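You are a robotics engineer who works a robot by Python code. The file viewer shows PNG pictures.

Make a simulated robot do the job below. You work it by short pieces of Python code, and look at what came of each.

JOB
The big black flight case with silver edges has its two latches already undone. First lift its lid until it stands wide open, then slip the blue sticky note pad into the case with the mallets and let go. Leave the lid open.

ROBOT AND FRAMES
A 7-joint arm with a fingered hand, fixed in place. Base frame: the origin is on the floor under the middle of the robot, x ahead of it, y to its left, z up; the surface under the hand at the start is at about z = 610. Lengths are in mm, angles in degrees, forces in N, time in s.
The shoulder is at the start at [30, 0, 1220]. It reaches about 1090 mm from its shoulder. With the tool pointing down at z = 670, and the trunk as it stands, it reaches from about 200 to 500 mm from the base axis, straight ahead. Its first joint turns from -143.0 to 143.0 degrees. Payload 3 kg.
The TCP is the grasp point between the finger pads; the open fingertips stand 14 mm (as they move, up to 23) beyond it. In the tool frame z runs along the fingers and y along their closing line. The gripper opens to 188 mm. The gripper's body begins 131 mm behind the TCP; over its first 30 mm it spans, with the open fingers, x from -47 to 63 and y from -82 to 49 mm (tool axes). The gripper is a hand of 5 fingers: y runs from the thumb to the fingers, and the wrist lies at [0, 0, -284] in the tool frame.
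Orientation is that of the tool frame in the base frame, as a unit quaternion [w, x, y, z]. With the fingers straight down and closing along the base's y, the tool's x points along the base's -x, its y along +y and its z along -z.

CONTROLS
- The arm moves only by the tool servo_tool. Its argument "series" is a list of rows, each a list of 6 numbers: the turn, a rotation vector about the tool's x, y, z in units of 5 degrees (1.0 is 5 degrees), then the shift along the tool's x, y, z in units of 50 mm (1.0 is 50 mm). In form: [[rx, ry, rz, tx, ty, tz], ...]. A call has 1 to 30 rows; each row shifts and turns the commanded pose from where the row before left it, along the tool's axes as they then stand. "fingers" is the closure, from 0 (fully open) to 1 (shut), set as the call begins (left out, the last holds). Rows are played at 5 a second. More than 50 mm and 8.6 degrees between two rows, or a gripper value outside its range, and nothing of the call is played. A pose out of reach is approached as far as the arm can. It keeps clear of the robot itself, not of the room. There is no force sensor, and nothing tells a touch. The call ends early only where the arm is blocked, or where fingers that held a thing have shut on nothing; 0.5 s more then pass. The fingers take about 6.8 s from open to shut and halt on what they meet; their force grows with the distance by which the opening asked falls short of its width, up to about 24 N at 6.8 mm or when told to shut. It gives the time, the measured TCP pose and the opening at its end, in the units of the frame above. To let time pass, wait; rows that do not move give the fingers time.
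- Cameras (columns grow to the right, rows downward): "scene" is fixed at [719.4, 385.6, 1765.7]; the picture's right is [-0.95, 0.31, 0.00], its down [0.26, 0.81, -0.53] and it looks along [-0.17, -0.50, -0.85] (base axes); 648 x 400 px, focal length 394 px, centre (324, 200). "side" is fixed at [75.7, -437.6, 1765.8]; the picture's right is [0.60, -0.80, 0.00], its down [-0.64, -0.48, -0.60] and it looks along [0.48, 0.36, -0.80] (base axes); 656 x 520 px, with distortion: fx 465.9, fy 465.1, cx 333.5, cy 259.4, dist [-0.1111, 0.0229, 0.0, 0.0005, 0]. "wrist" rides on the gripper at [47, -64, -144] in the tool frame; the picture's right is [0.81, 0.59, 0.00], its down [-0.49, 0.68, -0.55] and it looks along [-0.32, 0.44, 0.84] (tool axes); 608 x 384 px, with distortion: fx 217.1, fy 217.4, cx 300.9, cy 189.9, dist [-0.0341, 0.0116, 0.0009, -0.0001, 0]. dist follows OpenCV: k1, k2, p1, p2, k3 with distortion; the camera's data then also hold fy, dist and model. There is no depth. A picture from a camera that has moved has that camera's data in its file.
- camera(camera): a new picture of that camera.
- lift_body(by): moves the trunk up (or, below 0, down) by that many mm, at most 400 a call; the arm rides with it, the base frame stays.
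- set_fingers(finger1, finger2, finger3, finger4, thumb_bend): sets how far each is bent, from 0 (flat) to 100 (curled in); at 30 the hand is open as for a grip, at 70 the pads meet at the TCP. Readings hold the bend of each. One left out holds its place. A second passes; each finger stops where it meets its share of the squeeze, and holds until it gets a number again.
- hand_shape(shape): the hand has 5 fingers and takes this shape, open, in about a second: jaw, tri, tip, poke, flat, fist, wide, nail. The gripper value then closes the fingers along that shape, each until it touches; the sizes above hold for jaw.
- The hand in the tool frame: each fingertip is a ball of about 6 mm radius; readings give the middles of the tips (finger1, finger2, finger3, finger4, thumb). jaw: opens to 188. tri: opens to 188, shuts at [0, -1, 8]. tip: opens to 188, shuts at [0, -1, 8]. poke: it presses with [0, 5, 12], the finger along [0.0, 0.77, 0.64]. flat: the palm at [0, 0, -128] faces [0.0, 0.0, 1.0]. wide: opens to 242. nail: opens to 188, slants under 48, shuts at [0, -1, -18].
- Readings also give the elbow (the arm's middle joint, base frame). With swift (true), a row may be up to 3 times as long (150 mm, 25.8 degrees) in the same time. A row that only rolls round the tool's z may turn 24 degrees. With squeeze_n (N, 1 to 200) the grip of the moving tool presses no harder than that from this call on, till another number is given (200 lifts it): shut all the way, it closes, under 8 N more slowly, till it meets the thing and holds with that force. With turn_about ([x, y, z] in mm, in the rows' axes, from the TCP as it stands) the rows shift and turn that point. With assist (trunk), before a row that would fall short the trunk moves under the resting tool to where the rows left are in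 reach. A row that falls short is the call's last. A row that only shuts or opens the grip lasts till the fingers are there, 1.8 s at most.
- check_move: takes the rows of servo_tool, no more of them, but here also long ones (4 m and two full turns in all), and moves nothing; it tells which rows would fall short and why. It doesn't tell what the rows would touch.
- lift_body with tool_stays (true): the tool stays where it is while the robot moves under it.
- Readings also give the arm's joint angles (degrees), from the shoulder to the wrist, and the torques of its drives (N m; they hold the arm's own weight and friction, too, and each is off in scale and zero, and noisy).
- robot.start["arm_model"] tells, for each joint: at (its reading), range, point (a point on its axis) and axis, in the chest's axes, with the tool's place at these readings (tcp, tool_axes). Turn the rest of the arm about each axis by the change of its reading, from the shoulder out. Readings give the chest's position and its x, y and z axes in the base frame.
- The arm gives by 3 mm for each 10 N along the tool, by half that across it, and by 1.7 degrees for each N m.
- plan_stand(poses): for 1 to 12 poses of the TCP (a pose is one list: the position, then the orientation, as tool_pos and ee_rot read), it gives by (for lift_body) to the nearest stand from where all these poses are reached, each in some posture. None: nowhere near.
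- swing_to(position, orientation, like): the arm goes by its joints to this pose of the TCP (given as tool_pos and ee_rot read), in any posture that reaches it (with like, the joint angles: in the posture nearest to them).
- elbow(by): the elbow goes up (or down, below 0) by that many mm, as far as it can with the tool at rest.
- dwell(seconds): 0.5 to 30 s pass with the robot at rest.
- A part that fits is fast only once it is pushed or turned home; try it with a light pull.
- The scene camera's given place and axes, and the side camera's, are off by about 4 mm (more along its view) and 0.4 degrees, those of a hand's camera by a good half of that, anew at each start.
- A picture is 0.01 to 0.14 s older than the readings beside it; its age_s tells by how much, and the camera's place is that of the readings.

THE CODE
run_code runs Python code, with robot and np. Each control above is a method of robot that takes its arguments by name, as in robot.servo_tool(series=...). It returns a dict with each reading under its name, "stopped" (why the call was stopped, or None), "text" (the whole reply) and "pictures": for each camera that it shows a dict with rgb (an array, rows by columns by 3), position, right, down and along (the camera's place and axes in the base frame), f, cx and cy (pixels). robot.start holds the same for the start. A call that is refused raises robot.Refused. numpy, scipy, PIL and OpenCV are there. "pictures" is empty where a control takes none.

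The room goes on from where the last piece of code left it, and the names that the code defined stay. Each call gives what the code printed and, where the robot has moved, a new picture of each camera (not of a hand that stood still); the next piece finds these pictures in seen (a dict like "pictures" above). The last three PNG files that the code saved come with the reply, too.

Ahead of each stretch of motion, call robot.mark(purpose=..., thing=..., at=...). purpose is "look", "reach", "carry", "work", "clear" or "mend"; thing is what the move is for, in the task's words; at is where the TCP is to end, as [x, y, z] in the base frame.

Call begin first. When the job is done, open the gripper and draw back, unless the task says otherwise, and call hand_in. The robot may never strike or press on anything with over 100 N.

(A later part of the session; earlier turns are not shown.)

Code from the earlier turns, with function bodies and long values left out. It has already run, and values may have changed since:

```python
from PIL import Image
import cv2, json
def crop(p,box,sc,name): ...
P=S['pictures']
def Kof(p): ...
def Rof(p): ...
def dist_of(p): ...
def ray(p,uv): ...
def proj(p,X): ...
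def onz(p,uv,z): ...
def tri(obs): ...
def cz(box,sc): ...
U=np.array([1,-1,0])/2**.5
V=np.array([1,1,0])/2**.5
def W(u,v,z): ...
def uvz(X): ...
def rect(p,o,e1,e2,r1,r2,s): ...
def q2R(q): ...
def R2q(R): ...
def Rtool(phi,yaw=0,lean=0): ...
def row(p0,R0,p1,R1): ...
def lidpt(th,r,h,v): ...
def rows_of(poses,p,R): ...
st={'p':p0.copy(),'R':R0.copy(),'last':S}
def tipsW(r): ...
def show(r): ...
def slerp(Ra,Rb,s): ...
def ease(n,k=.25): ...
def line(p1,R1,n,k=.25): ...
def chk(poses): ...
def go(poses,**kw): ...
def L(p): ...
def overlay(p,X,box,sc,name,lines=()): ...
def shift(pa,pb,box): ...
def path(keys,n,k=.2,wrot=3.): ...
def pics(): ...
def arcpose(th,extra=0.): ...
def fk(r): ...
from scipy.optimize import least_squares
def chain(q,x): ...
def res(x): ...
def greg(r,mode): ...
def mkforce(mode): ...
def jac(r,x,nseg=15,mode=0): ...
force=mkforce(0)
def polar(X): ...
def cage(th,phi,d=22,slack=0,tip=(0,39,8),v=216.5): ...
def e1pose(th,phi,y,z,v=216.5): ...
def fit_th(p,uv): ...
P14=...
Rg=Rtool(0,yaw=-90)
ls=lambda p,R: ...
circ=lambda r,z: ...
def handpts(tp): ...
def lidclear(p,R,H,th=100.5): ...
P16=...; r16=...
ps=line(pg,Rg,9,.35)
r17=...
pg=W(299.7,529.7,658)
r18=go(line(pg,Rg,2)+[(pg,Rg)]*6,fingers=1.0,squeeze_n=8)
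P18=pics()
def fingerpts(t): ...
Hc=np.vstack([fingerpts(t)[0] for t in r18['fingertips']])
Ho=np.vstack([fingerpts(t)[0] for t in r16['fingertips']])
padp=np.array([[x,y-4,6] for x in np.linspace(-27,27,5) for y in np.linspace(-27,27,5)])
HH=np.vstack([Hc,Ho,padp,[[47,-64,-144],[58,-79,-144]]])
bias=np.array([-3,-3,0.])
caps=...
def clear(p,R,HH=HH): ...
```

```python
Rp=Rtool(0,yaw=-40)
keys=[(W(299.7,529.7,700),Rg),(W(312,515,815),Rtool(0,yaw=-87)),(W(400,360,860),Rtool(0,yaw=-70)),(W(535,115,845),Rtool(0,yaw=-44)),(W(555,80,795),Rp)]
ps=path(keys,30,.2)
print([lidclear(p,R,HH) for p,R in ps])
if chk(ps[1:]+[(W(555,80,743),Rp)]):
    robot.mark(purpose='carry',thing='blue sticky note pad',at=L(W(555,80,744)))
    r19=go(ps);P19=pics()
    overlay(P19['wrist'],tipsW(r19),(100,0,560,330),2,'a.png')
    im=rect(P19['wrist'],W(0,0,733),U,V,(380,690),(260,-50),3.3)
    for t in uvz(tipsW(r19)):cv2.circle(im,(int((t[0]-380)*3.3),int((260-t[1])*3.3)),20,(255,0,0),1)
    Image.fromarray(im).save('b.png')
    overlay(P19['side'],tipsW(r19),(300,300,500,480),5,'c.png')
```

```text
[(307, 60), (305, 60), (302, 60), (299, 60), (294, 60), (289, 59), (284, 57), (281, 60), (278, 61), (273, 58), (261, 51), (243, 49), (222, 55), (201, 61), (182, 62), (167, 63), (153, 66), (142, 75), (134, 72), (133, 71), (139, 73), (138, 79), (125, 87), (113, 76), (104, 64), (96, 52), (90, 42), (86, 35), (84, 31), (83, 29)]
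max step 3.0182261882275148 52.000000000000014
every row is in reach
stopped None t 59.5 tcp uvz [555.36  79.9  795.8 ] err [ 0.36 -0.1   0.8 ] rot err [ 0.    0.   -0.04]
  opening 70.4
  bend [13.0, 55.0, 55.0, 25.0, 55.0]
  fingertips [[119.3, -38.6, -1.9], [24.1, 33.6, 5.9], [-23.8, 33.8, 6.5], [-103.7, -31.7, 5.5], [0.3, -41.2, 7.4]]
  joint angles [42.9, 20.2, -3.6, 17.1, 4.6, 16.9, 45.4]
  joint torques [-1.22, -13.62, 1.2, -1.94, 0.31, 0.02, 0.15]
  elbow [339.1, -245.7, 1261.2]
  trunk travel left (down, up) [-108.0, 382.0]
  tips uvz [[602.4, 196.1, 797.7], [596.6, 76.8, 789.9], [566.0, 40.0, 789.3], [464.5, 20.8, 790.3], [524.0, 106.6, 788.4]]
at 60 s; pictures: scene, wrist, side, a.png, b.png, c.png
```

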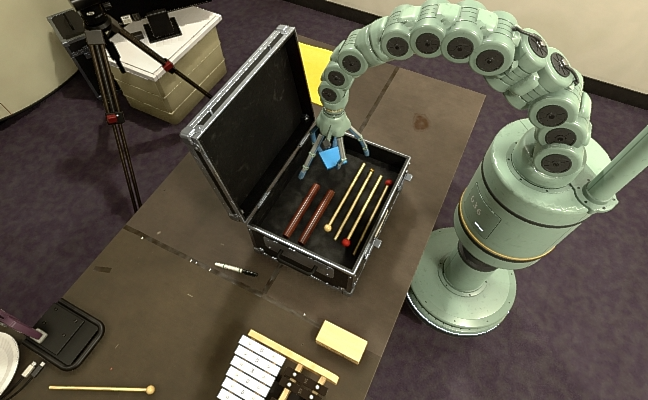

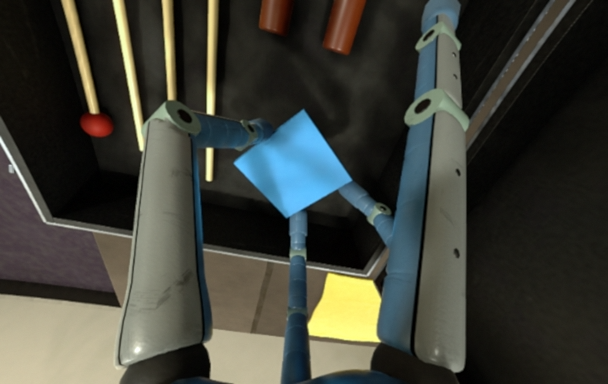

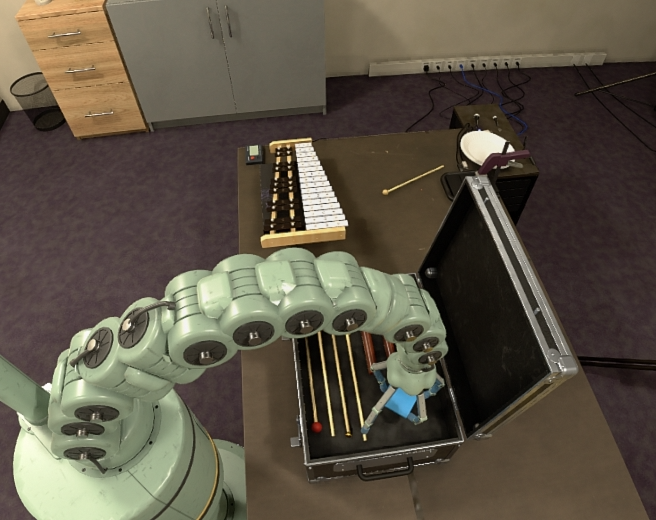

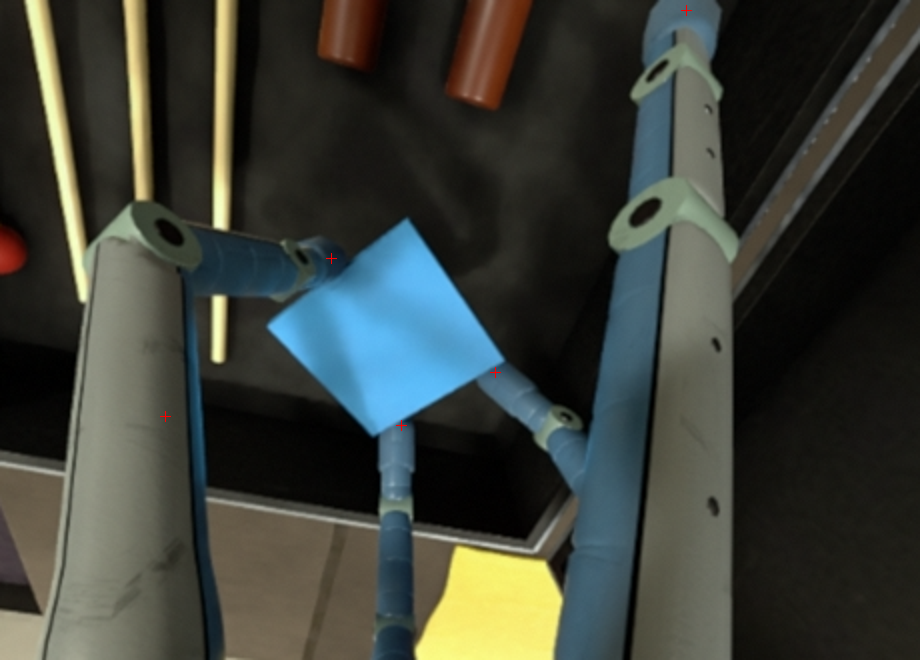

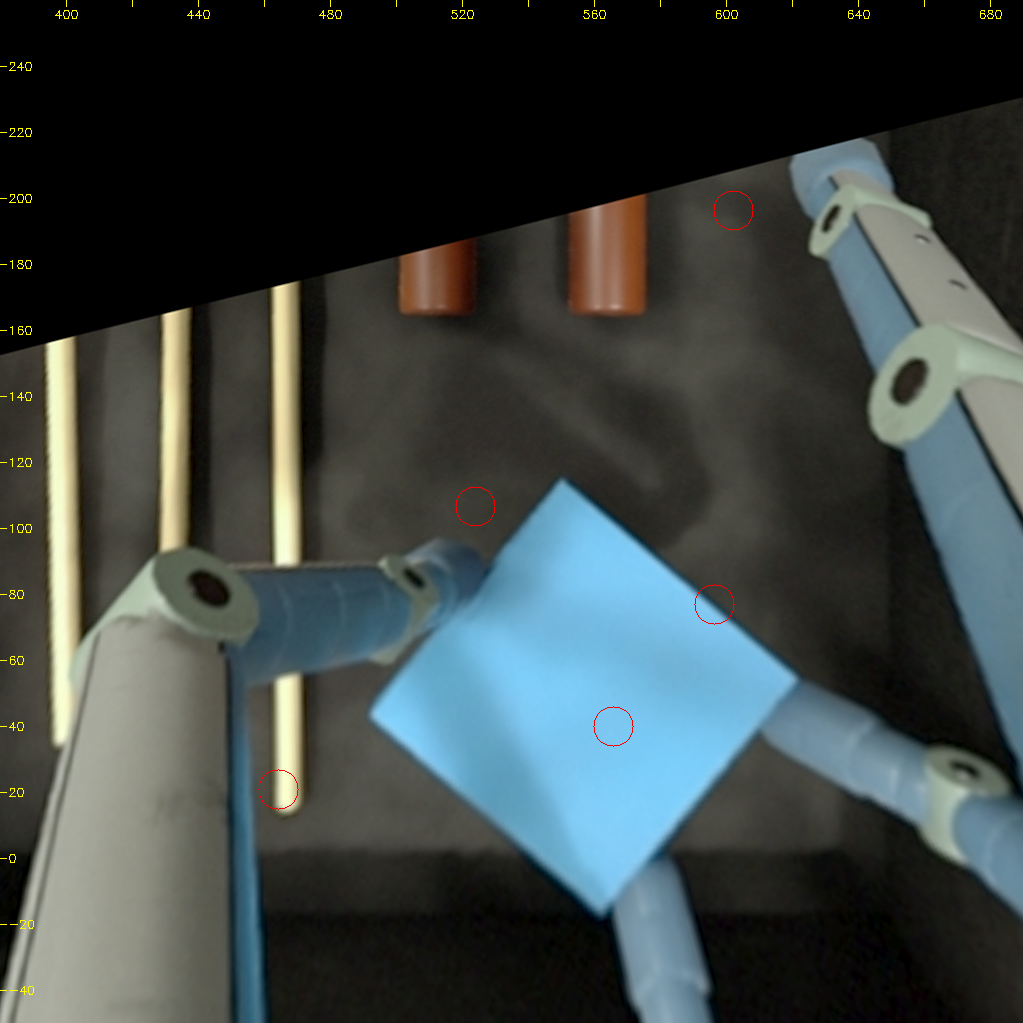

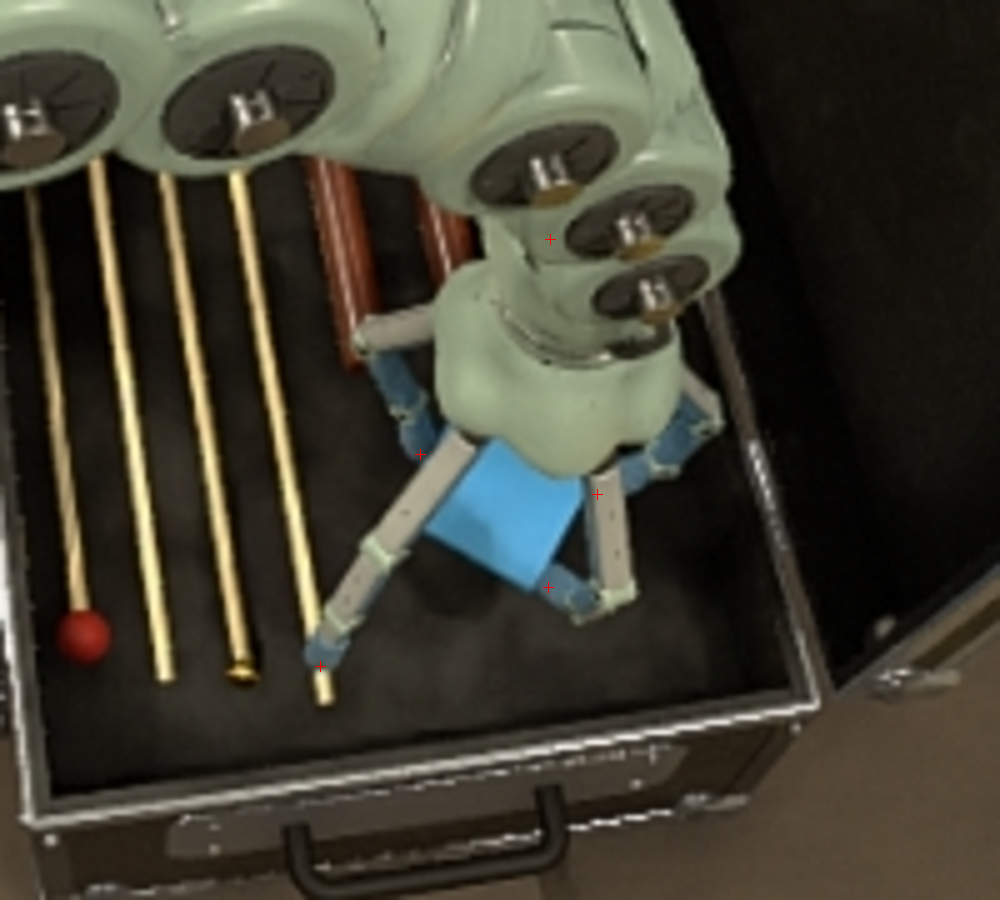

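```python
Rp2=Rtool(0,yaw=-32)
ps=path([(W(568.5,94.5,768),Rp2),(W(569,95,743.5),Rp2)],9,.35)
Hn=np.vstack([fingerpts(t)[0] for t in r19['fingertips']]+[padp])
print([round(clear(p,R,Hn),1) for p,R in ps])
if chk(ps):
    robot.mark(purpose='carry',thing='blue sticky note pad',at=L(ps[-1][0]))
    r20=go(ps);P20=pics();print(force(r19,(0,0,8)),force(r20,(0,0,8)))
    Image.fromarray(np.hstack([rect(Q['wrist'],W(0,0,733),U,V,(420,690),(200,-50),2.5) for Q in (P19,P20)])).save('b.png')
    overlay(P20['side'],tipsW(r20),(300,300,500,480),5,'c.png')
    crop(P20['wrist'],(170,50,440,270),4,'a.png')
```

```text
[28, 30, 29, 22, 18, 15, np.float64(9.5), np.float64(7.0), np.float64(6.5)]
max step 2.1178897801520558 9.794660840192217
every row is in reach
stopped None t 61.9 tcp uvz [569.01  95.53 744.1 ] err [0.01 0.53 0.6 ] rot err [-0.17  0.44  0.26]
  opening 70.4
  bend [13.0, 55.0, 55.0, 25.0, 55.0]
  fingertips [[119.3, -38.6, -1.9], [24.1, 33.6, 5.9], [-23.8, 33.8, 6.5], [-103.7, -31.7, 5.5], [0.3, -41.2, 7.4]]
  joint angles [42.0, 23.2, -3.9, 15.3, 3.9, 16.2, 39.9]
  joint torques [-0.72, -13.84, 1.37, -1.79, 0.32, -0.02, 0.1]
  elbow [356.8, -249.8, 1211.7]
  trunk travel left (down, up) [-108.0, 382.0]
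  tips uvz [[600.0, 217.0, 746.8], [610.3, 98.0, 738.5], [584.9, 57.4, 737.5], [486.9, 24.8, 737.7], [534.4, 117.8, 736.6]]
(array([-2.12,  0.48,  3.34]), array([-0.09, -0.84,  0.26,  0.36,  0.06, -0.04, -0.01])) (array([-1.86, -0.23,  2.75]), array([ 0.04, -0.66,  0.42,  0.3 ,  0.26, -0.03, -0.06]))
at 62 s; pictures: scene, wrist, side, b.png, c.png, a.png
```

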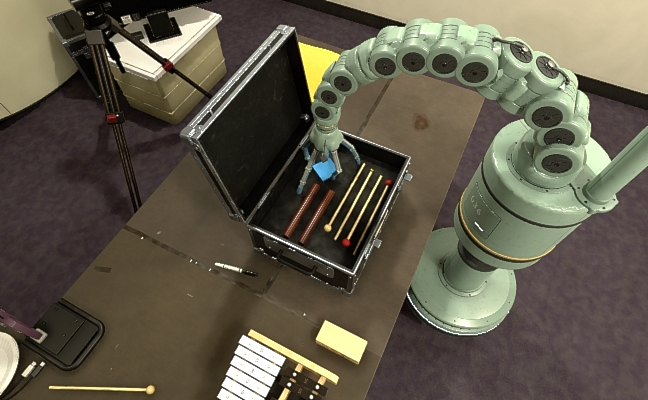

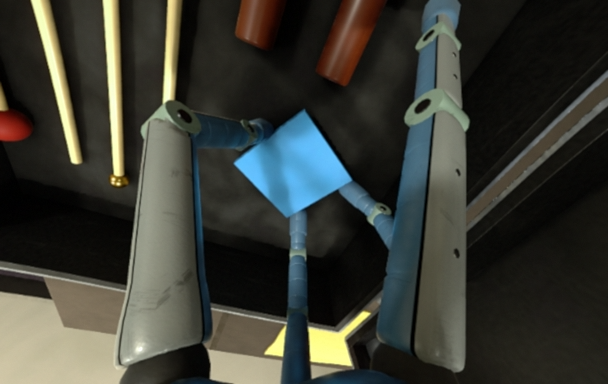

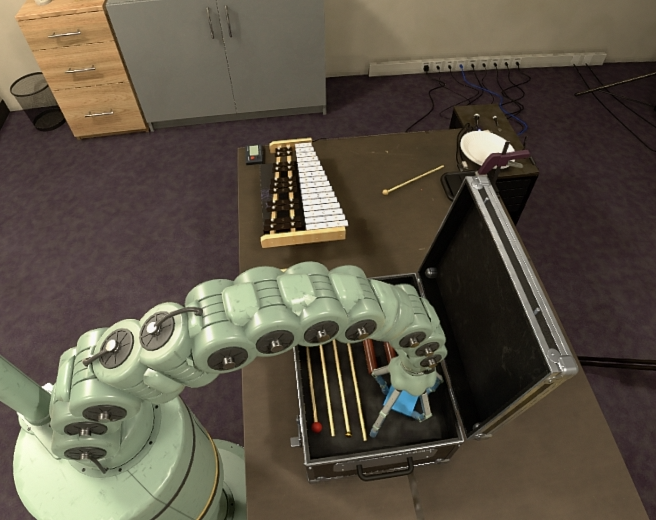

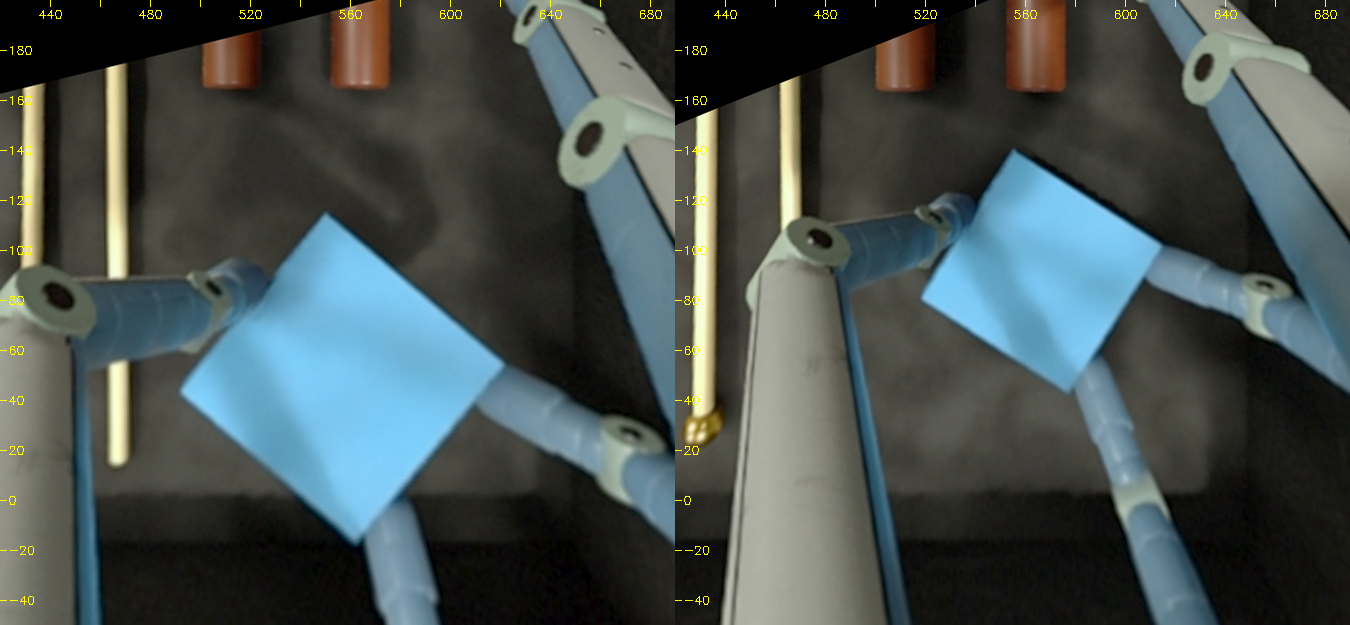

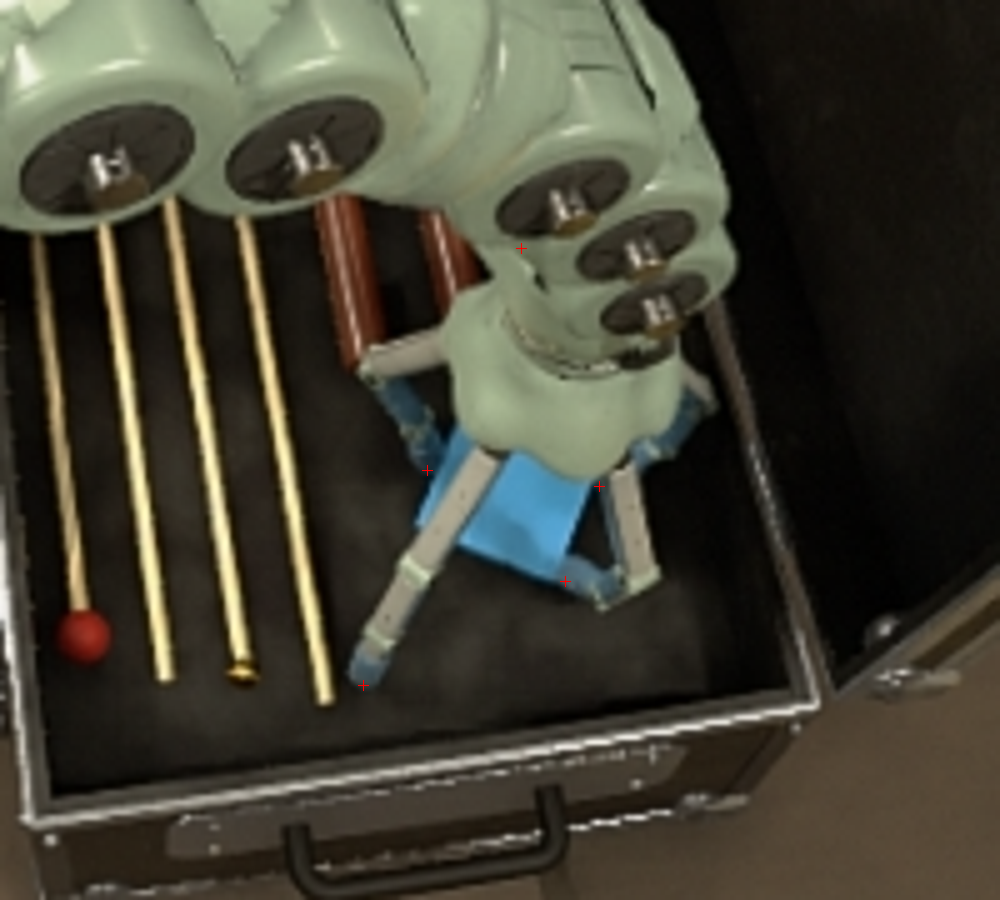

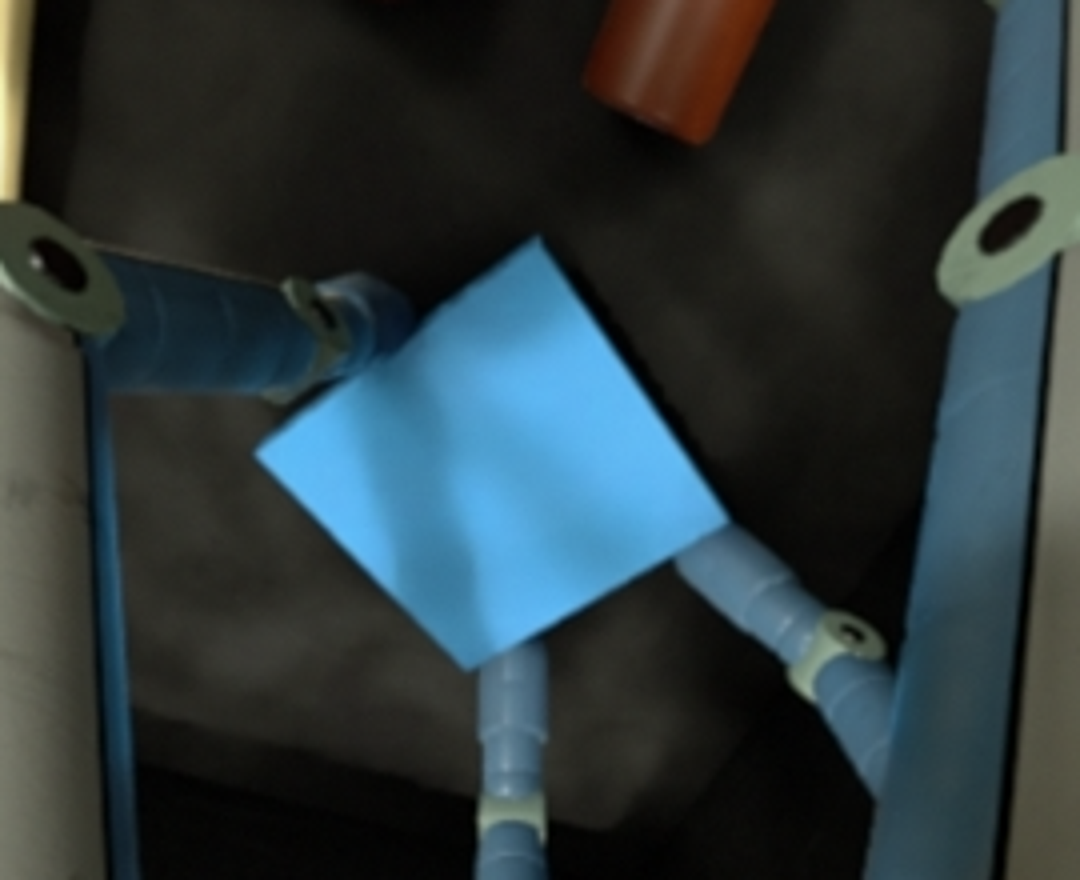

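```python
ps=path([(W(568,95,810),Rp2),(W(545,100,900),Rp2),(W(490,115,990),Rp2)],14,.3)
k=next(i for i,(p,R) in enumerate(ps) if p[2]>815)+1
if chk(ps):
    robot.mark(purpose='clear',thing='blue sticky note pad',at=L(ps[-1][0]))
    r21=go([(st['p'],st['R'])]*3,fingers=0.54)
    if r21['opening']>78:
        r22=go(ps[:k])
        if r22['stopped'] is None: r23=go(ps[k:],fingers=0.2)
    Pf=pics()
    crop(Pf['scene'],(170,10,440,400),3,'a.png');crop(Pf['side'],(235,160,595,500),3,'c.png')
    print('case',shift(P['side'],Pf['side'],(300,466,440,490)),shift(P['scene'],Pf['scene'],(325,275,360,300)))
    print('lid',shift(P16['side'],Pf['side'],(520,330,590,400)))
```

```text
max step 0.0 28.226168460333213
every row is in reach
stopped None t 63.8 tcp uvz [568.87  95.39 744.2 ] err [-0.13  0.39  0.7 ] rot err [-0.01  0.11  0.26]
  opening 85.4
  bend [0.0, 52.0, 52.0, 0.0, 52.0]
  fingertips [[137.8, -44.6, -18.1], [28.8, 40.3, 6.9], [-29.2, 39.8, 6.8], [-137.8, -45.7, -17.6], [-0.3, -49.4, 8.1]]
  joint angles [42.1, 23.3, -4.0, 15.1, 3.6, 16.6, 40.2]
  joint torques [-0.76, -13.66, 1.72, -1.94, 0.28, 0.03, 0.19]
  elbow [359.4, -246.9, 1211.6]
  trunk travel left (down, up) [-108.0, 382.0]
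  tips uvz [[604.7, 235.7, 762.6], [618.3, 98.2, 737.4], [586.9, 49.5, 737.4], [456.7, 3.2, 761.5], [526.9, 121.5, 736.1]]
stopped None t 65.2 tcp uvz [569.29  95.39 818.2 ] err [1.58 0.36 2.5 ] rot err [-0.14  0.21  0.14]
  opening 85.4
  bend [0.0, 52.0, 52.0, 0.0, 52.0]
  fingertips [[137.8, -44.6, -19.7], [28.8, 40.3, 6.9], [-29.2, 39.8, 6.8], [-137.8, -45.7, -17.6], [-0.3, -49.4, 8.1]]
  joint angles [41.3, 20.2, -3.3, 15.5, 3.9, 19.0, 39.5]
  joint torques [-0.76, -13.38, 1.55, -0.77, 0.21, -0.26, 0.23]
  elbow [347.4, -240.6, 1269.0]
  trunk travel left (down, up) [-108.0, 382.0]
  tips uvz [[604.8, 235.8, 838.3], [618.8, 98.3, 811.5], [587.5, 49.5, 811.4], [457.2, 3.0, 835.2], [527.3, 121.4, 810.0]]
stopped None t 67.4 tcp uvz [488.61 115.68 991.2 ] err [-1.39  0.68  1.2 ] rot err [-0.01  0.11  0.26]
  opening 149.5
  bend [0.0, 38.0, 38.0, 0.0, 39.0]
  fingertips [[137.8, -44.6, -19.7], [48.4, 66.1, 8.4], [-47.8, 66.2, 8.9], [-137.8, -45.7, -17.6], [0.9, -80.7, 8.1]]
  joint angles [40.0, 10.9, -5.5, 18.9, 9.8, 23.8, 40.0]
  joint torques [-1.0, -10.18, 2.77, -1.72, 0.24, 0.05, 0.21]
  elbow [283.7, -155.3, 1408.0]
  trunk travel left (down, up) [-108.0, 382.0]
  tips uvz [[524.4, 256.0, 1011.2], [570.4, 121.3, 982.9], [519.1, 39.9, 982.2], [376.4, 23.5, 1008.5], [420.9, 159.5, 983.1]]
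case (array([0.01, 0.02], dtype=float32), 0.999) (array([-0.04,  0.03], dtype=float32), 0.994)
lid (array([0.26, 0.08], dtype=float32), 0.995)
at 67 s; pictures: scene, wrist, side, a.png, c.png
```

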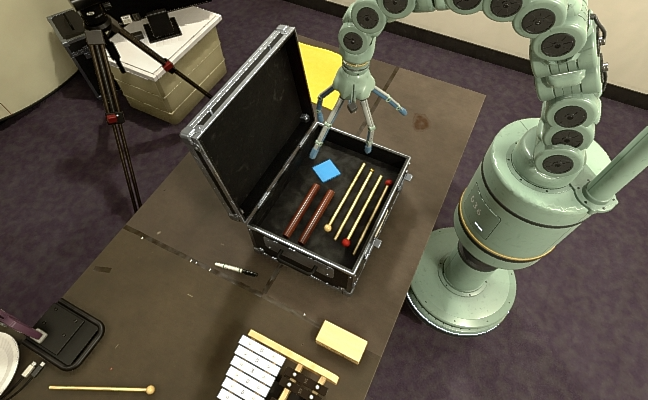

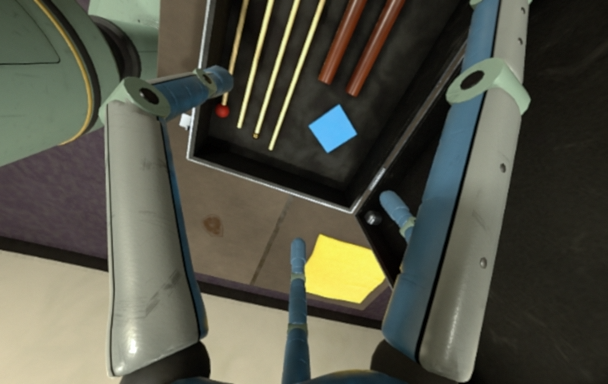

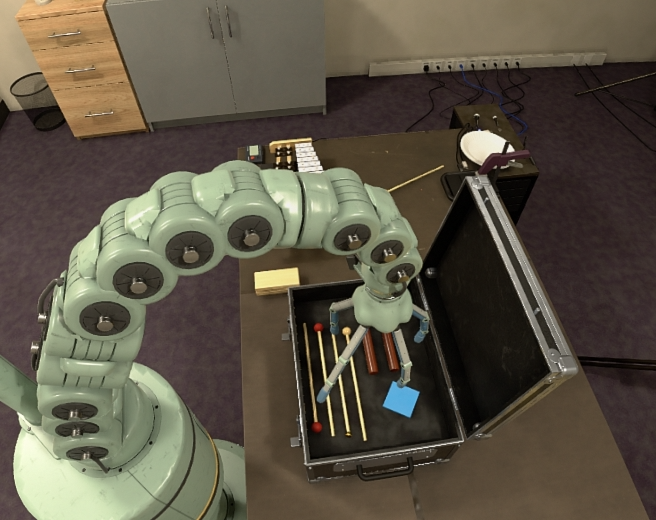

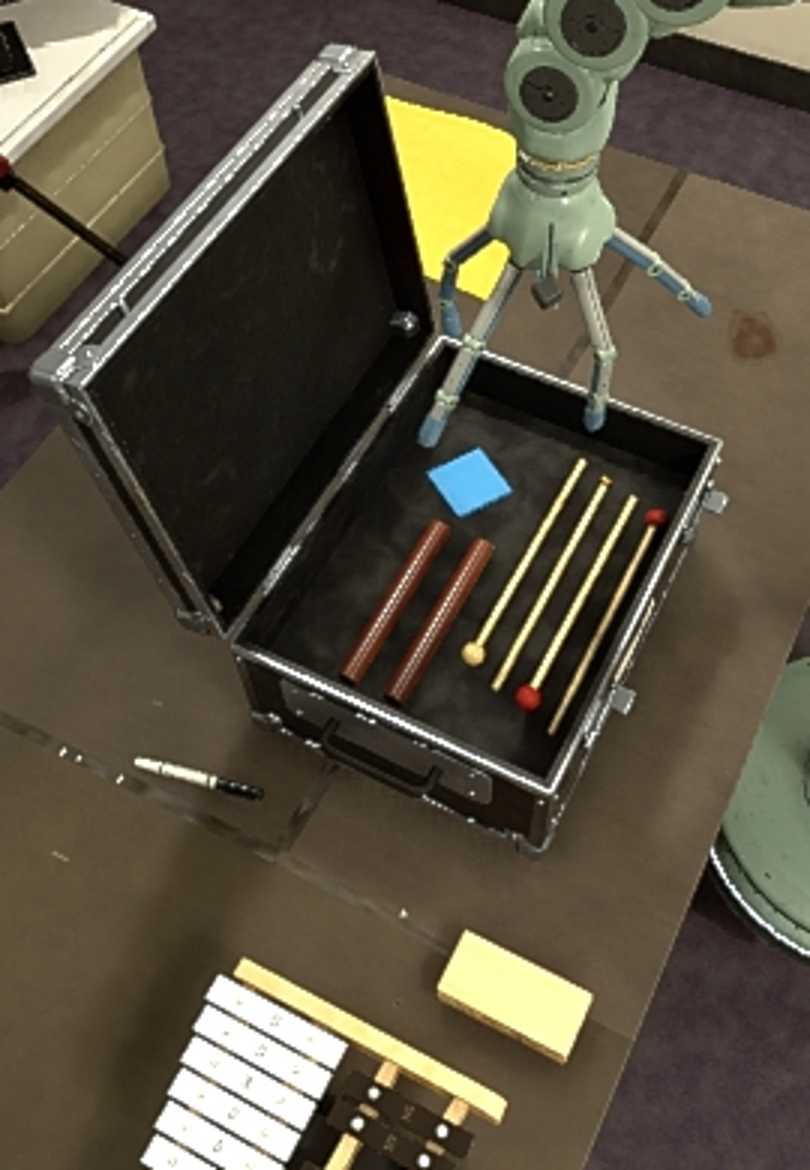

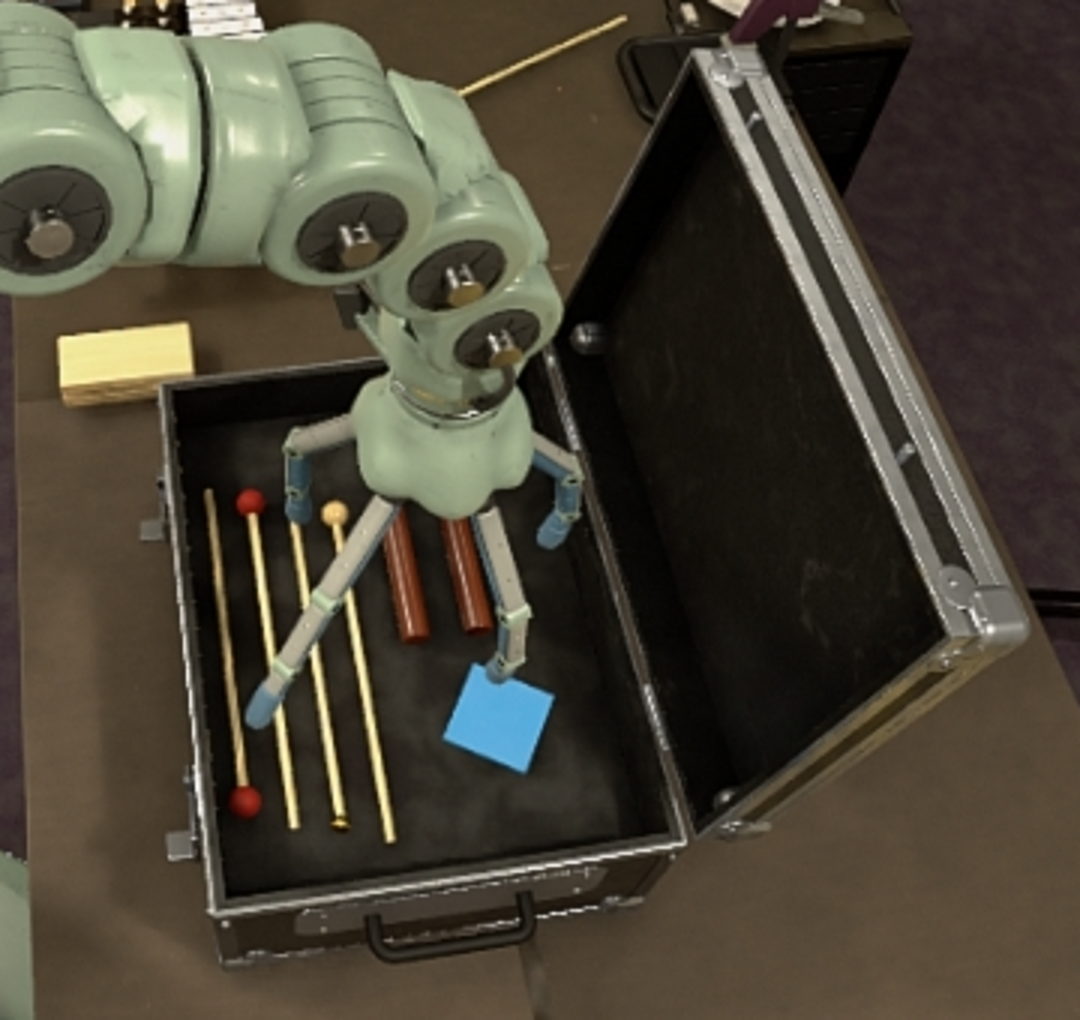

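Request:
hand_in()

```text
Handed in.
```

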